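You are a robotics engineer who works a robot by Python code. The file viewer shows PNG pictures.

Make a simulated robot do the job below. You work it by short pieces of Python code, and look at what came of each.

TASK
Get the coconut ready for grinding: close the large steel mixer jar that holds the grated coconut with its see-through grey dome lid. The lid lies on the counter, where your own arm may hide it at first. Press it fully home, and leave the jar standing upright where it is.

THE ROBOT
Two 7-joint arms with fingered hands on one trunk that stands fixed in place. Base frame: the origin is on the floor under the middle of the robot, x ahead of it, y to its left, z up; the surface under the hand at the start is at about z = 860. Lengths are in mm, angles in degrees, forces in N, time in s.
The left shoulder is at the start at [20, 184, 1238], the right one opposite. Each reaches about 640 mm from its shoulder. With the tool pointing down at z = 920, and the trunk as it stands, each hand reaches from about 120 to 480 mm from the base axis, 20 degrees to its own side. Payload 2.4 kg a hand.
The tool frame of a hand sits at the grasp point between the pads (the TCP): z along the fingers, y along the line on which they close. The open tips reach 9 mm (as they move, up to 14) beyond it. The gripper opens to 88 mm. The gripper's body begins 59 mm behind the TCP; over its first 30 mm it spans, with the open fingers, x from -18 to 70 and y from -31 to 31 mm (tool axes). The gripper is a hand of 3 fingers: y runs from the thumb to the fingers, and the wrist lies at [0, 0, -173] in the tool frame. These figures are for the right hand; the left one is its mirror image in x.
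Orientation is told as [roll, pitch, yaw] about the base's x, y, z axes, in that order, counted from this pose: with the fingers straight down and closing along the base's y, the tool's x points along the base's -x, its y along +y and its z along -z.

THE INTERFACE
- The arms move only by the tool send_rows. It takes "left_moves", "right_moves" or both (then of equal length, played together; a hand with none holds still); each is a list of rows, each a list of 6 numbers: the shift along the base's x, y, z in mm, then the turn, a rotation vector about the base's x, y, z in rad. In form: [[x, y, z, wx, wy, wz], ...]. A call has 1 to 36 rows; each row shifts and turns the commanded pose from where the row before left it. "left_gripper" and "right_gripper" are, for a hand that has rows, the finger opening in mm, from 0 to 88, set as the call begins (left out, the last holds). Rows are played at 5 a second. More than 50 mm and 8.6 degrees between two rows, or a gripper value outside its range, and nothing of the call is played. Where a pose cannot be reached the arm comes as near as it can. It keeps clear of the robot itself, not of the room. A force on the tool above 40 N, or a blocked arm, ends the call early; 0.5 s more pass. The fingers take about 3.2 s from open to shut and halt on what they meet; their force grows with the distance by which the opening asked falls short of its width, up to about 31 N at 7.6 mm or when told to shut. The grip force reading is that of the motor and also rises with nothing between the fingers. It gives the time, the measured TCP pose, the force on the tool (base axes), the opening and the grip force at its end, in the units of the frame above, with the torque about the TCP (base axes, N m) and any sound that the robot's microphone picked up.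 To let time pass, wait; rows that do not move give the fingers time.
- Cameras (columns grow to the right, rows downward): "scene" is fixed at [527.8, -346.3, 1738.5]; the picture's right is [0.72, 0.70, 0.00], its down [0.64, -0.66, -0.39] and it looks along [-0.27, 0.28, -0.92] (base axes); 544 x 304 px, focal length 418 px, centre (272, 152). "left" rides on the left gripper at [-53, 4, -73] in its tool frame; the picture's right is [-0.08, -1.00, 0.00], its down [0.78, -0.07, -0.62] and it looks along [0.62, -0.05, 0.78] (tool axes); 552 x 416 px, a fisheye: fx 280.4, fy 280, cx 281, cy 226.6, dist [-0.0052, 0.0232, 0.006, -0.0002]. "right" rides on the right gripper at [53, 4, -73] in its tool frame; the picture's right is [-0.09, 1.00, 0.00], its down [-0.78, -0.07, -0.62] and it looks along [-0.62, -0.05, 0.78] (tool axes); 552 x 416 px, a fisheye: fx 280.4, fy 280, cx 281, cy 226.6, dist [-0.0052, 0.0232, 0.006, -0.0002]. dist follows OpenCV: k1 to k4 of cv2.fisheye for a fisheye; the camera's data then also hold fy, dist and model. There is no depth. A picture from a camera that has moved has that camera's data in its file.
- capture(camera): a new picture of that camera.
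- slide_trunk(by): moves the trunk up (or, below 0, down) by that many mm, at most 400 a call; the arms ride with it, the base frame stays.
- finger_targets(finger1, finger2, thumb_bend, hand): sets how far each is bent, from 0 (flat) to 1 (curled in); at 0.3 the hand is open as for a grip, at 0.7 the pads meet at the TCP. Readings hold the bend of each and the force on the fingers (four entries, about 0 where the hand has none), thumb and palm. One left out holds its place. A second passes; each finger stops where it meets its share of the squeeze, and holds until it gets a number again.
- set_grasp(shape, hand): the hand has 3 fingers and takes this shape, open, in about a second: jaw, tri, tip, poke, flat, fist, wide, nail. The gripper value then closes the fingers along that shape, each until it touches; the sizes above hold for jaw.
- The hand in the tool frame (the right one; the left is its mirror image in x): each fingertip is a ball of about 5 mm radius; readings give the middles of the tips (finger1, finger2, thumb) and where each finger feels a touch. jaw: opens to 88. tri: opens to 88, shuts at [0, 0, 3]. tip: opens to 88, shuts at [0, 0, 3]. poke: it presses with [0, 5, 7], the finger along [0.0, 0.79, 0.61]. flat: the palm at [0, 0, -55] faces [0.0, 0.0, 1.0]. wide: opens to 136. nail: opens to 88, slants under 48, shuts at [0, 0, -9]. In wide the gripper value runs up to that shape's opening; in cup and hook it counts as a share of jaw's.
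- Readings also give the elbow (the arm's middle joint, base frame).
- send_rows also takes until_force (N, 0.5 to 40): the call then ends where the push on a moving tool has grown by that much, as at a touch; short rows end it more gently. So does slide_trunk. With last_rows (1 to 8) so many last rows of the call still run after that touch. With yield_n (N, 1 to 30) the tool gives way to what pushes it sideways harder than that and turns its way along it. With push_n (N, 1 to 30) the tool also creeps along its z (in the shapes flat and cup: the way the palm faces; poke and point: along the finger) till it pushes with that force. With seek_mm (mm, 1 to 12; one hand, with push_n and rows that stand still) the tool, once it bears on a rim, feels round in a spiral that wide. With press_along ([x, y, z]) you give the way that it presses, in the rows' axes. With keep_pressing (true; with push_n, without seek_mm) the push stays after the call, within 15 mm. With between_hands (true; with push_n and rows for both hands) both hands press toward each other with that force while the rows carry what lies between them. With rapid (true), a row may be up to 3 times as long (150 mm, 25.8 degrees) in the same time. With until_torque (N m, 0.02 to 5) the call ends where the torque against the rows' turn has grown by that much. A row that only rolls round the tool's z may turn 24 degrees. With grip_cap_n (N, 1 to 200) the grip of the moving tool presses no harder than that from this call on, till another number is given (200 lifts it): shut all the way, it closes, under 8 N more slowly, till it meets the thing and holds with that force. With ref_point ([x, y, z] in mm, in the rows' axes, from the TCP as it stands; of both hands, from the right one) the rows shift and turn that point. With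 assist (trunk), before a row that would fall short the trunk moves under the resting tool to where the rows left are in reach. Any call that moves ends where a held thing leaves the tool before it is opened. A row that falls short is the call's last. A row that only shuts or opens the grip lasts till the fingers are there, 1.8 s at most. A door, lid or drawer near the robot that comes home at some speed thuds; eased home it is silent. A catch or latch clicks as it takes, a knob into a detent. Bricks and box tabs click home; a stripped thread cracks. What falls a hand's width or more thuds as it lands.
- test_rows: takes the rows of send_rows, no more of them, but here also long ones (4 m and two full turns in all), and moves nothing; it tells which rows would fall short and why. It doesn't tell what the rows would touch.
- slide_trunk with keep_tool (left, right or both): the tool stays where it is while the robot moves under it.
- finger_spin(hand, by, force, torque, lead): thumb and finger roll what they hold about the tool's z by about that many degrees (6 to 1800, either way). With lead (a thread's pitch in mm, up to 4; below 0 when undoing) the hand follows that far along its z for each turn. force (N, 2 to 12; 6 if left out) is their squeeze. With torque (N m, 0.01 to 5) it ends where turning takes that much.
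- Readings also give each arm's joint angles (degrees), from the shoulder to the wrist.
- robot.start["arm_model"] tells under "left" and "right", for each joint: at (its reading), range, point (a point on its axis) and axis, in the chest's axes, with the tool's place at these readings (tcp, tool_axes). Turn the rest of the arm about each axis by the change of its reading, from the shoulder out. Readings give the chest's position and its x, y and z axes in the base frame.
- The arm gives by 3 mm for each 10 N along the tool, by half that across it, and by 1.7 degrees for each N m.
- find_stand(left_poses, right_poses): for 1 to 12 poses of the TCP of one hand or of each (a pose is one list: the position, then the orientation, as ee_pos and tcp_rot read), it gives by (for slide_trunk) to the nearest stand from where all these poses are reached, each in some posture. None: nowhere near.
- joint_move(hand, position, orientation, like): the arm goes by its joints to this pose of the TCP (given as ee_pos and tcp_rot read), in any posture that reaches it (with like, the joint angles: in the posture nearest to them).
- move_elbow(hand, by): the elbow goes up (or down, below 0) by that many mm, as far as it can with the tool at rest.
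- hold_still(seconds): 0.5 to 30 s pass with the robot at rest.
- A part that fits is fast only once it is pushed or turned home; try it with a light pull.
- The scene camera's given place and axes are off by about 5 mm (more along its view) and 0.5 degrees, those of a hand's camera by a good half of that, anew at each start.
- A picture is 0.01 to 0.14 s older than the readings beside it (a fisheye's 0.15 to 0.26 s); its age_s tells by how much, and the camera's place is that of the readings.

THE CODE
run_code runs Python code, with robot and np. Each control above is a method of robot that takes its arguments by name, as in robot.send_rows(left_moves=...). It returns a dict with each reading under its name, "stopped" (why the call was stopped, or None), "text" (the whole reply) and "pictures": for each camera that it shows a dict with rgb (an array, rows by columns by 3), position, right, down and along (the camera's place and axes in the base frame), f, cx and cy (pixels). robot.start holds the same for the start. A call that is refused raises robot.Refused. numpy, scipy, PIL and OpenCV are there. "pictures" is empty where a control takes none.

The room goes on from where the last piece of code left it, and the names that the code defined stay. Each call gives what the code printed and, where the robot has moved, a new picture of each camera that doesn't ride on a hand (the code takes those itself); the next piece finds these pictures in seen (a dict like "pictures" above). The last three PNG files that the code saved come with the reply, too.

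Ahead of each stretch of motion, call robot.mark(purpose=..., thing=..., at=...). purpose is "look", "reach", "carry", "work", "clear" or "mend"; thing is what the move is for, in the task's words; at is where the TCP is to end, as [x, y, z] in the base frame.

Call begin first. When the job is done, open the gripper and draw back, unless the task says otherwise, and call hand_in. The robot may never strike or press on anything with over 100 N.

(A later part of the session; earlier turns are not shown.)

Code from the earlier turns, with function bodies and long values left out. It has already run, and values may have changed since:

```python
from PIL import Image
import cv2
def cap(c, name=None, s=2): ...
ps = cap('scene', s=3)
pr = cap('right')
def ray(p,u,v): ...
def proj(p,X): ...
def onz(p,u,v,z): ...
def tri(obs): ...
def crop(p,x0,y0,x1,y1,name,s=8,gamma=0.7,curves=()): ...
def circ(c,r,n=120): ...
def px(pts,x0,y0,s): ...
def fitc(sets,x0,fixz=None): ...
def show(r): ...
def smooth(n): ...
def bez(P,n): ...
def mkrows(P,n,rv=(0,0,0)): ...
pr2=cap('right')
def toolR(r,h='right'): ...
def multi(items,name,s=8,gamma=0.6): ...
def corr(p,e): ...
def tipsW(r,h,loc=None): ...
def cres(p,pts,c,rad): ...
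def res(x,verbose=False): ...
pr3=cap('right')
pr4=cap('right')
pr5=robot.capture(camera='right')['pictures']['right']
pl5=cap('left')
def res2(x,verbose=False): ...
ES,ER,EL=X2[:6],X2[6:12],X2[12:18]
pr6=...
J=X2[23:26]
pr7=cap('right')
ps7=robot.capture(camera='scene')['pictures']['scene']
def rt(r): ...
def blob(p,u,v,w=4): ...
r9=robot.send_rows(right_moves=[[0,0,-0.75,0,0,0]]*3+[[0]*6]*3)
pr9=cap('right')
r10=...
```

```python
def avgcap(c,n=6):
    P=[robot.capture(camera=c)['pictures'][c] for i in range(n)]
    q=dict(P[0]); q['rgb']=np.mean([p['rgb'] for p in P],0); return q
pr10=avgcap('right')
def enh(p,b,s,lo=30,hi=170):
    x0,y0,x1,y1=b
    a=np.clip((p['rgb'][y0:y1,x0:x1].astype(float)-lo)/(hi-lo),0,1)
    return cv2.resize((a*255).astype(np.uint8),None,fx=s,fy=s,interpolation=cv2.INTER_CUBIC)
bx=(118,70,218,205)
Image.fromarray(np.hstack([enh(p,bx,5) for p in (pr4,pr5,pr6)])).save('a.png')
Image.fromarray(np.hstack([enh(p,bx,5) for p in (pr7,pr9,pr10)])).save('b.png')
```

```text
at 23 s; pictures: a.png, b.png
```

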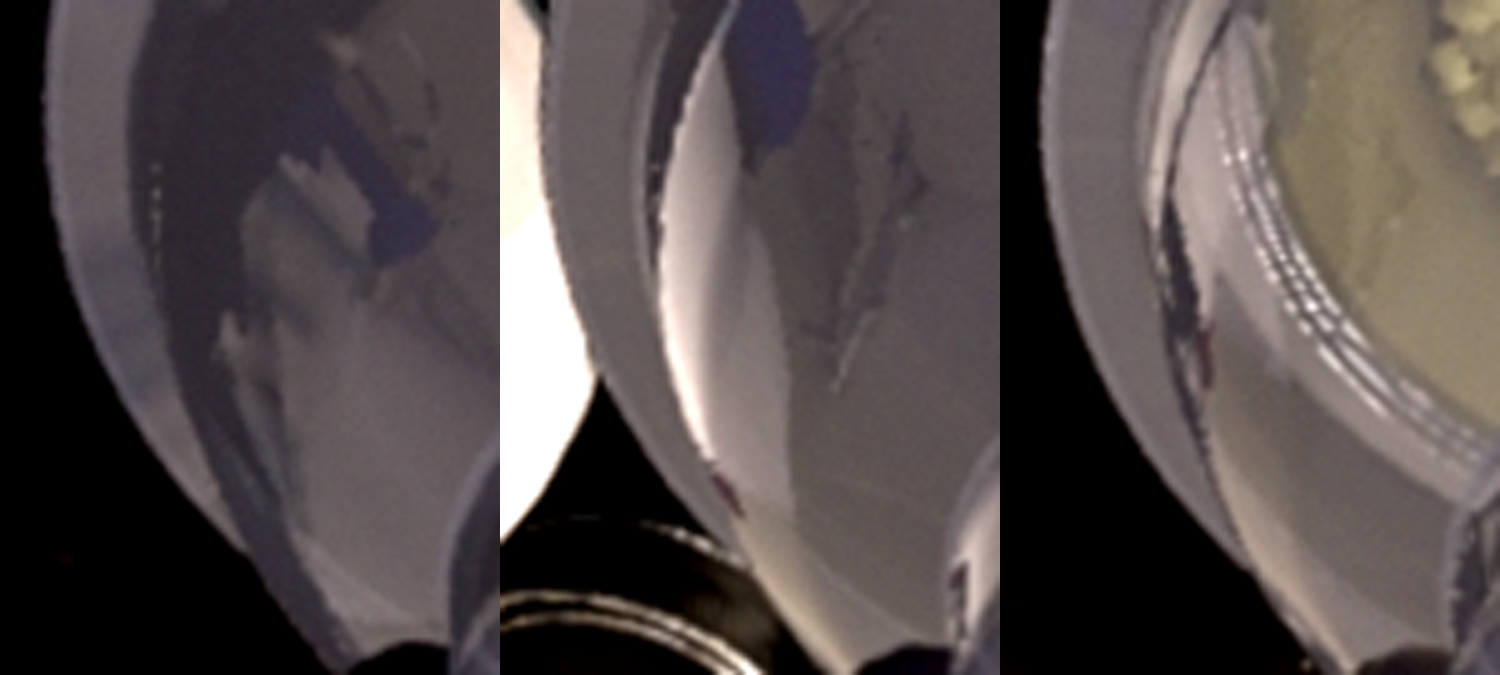

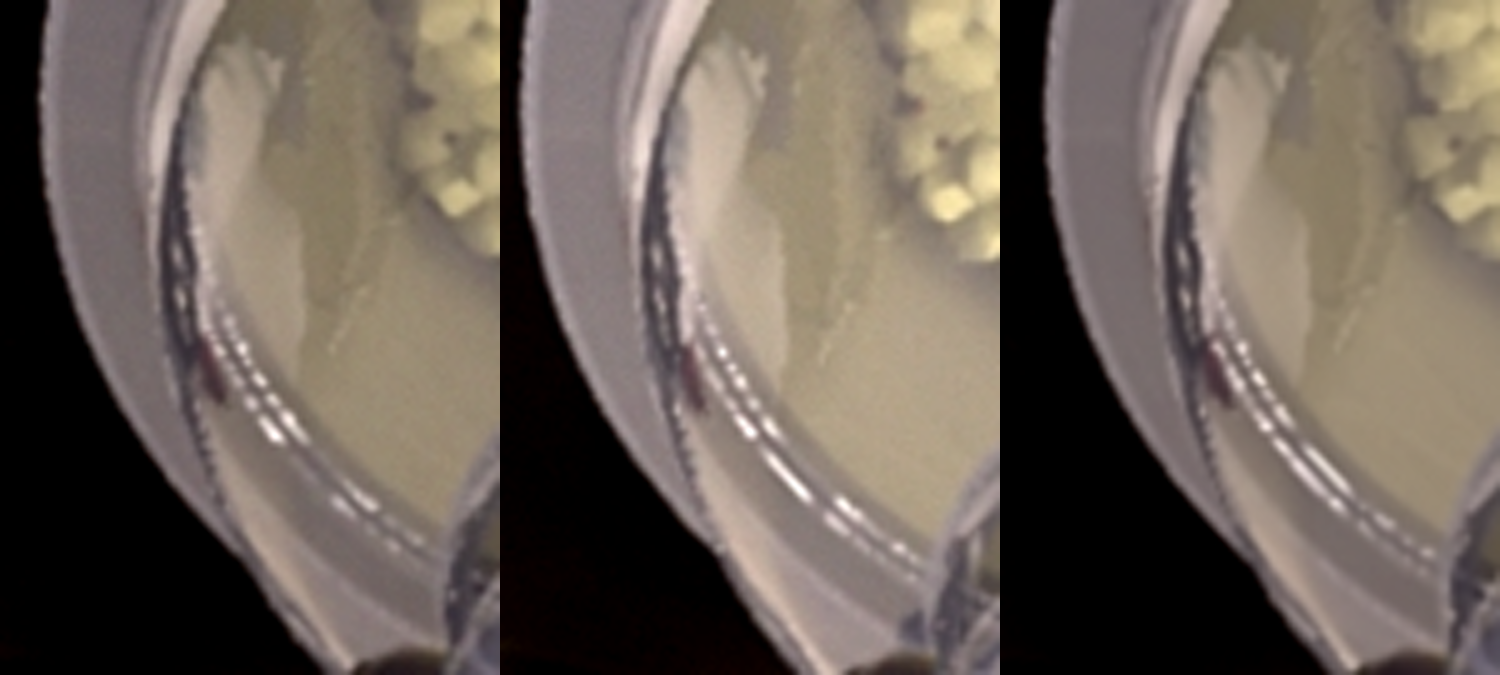

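```python
p0=np.array(r10['right_ee_pos'])+[0,0,-1.3]; goal=[345,-180,1160]
rows=mkrows([p0,[498,-125,1165],[470,-130,1165],goal],12)
print(bez([p0,[498,-125,1165],[470,-130,1165],goal],12).round(0))
t=robot.test_rows(right_moves=rows)['text']; print(t)
robot.mark(purpose='clear',thing='see-through grey dome lid',at=goal)
r11=robot.send_rows(right_moves=[[0,0,-1.3,0,0,0]]+[[0]*6]*3,right_gripper=72); rt(r11)
if t.startswith('every') and r11['right_grip_width']>58:
    r12=robot.send_rows(right_moves=rows,right_gripper=88); rt(r12)
    pr12=avgcap('right'); cap('right')
    c12=corr(pr12,ER); u,v=proj(c12,J)[0].astype(int)
    crop(c12,u-100,v-100,u+100,v+90,'a',s=6,gamma=0.8)
    ps12=avgcap('scene'); crop(ps12,285,150,420,285,'b',s=7)
```

```text
[[ 501. -125. 1110.]
 [ 501. -125. 1113.]
 [ 500. -125. 1121.]
 [ 498. -125. 1132.]
 [ 492. -127. 1143.]
 [ 483. -129. 1151.]
 [ 469. -134. 1157.]
 [ 449. -141. 1161.]
 [ 424. -149. 1162.]
 [ 397. -160. 1162.]
 [ 371. -170. 1161.]
 [ 352. -177. 1160.]
 [ 345. -180. 1160.]]
every row is in reach
right fingertips at the last pose, as now bent (base frame): [[337.0, -155.0, 1157.0], [353.0, -154.0, 1161.0], [345.0, -211.0, 1161.0]]
t: 24.3
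right_ee_pos: [501.2, -125.9, 1111.1]
right_tcp_rot: [-0.2, -13.6, 0.1]
right_force: [-1.0, 0.2, -0.1]
right_mean force: [-0.32, -0.35, -0.1]
right_wrist_torque: [0.01, -0.01, 0.03]
right_grip_width: 64.8
right_grasp_force: 0.1
right_shape: jaw
right_bend: [0.38, 0.38, 0.41]
right_finger forces: [0.0, 0.1, 0.0, 0.0, 0.1, 0.1]
right_fingertips: [[7.8, 41.1, 3.1], [-8.3, 40.0, 2.6], [0.0, -42.1, 2.8]]
right_joint angles: [110.9, -23.1, -43.4, 44.8, -128.7, 66.3, 79.5]
right_elbow: [237.0, -107.0, 1302.4]
right joints allow a turn about the tool's z of: [90.0, -260.0]
t: 27.2
right_ee_pos: [345.7, -179.1, 1161.6]
right_tcp_rot: [-0.2, -13.6, 0.1]
right_force: [0.6, -0.5, 0.7]
right_wrist_torque: [0.01, -0.02, -0.02]
right_grip_width: 87.1
right_grasp_force: 0.2
right_shape: jaw
right_bend: [0.3, 0.3, 0.3]
right_finger forces: [0.0, 0.0, 0.1, 0.0, 0.0, 0.1]
right_fingertips: [[8.4, 49.0, 2.8], [-8.0, 48.5, 3.3], [-0.6, -49.9, 2.6]]
right_joint angles: [159.0, -20.2, -14.3, 112.8, -142.1, 41.9, 59.0]
right_elbow: [124.4, -108.8, 1439.1]
right joints allow a turn about the tool's z of: [110.0, -250.0]
at 27 s; pictures: scene, right.png, a.png, b.png
```

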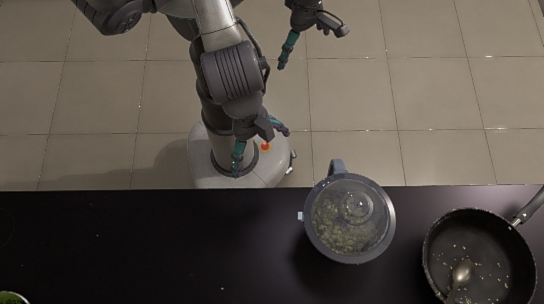

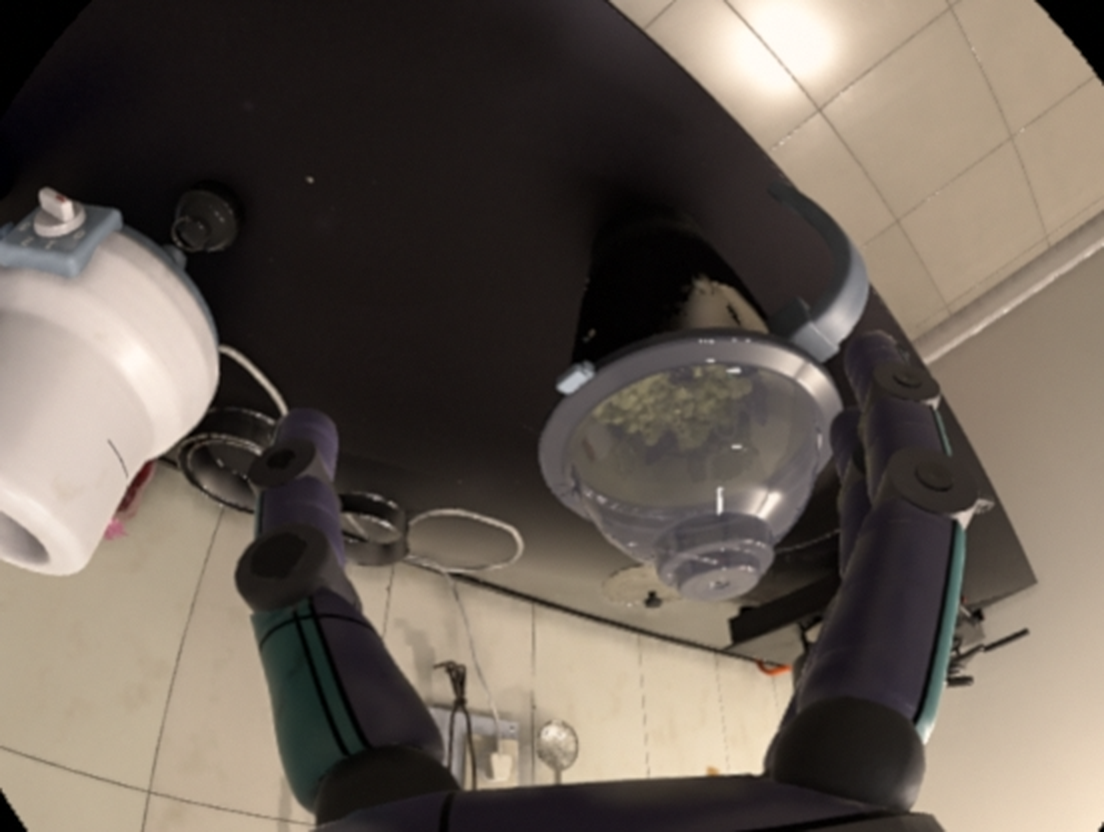

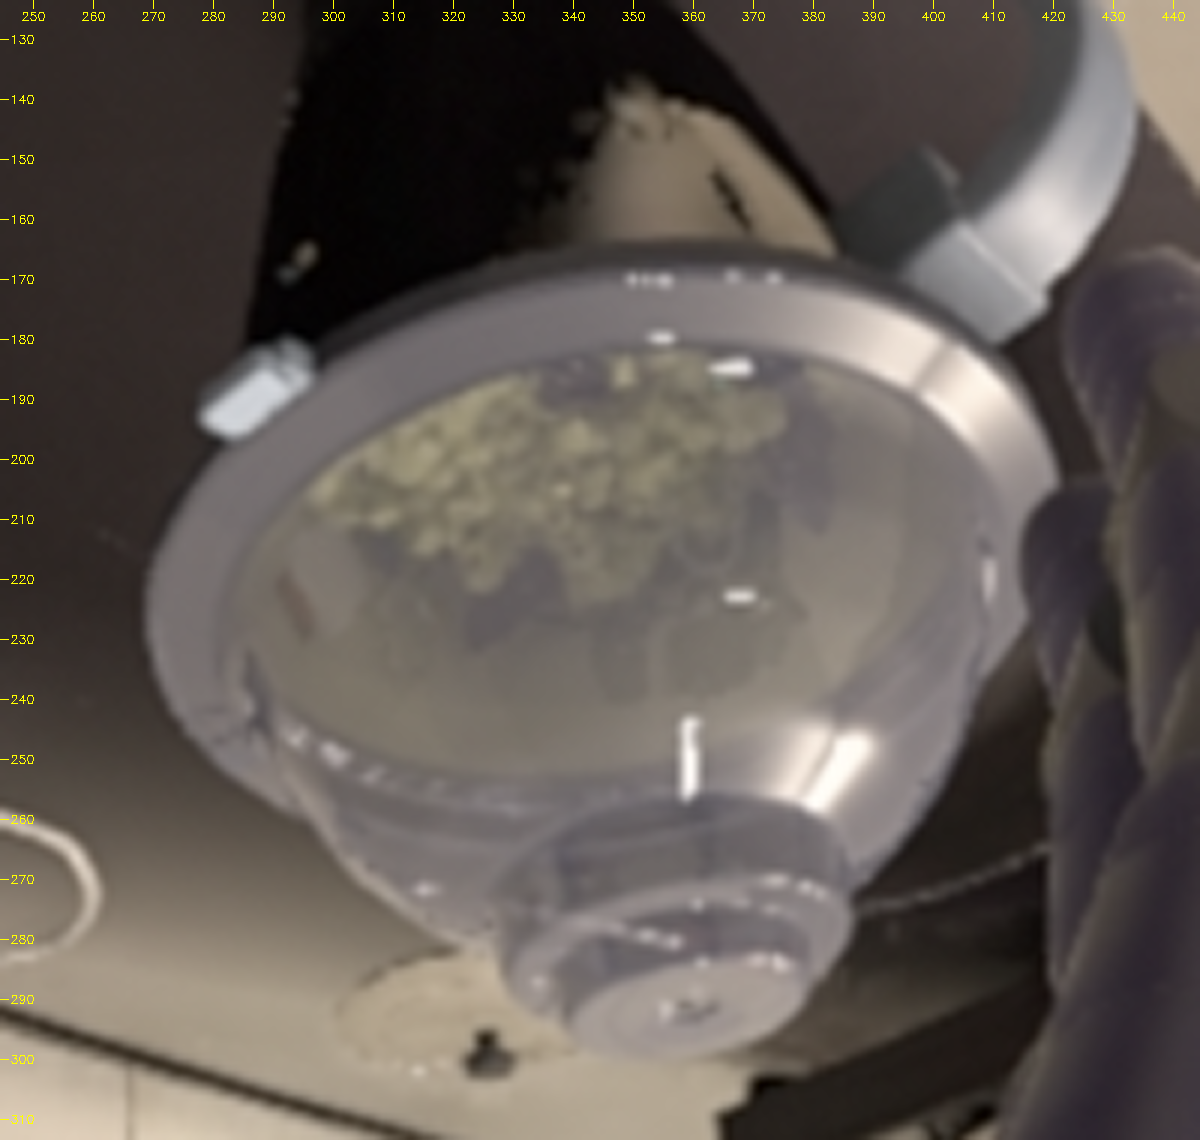

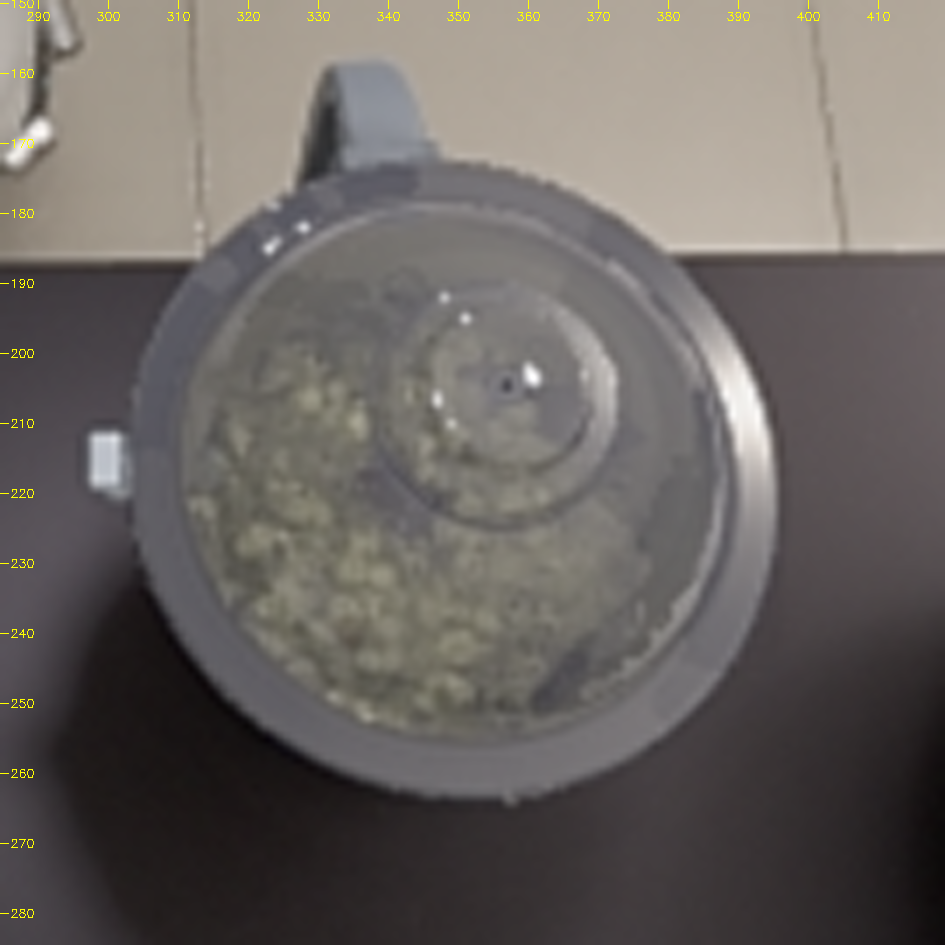

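Request:
hand_in()

```text
Handed in.
```

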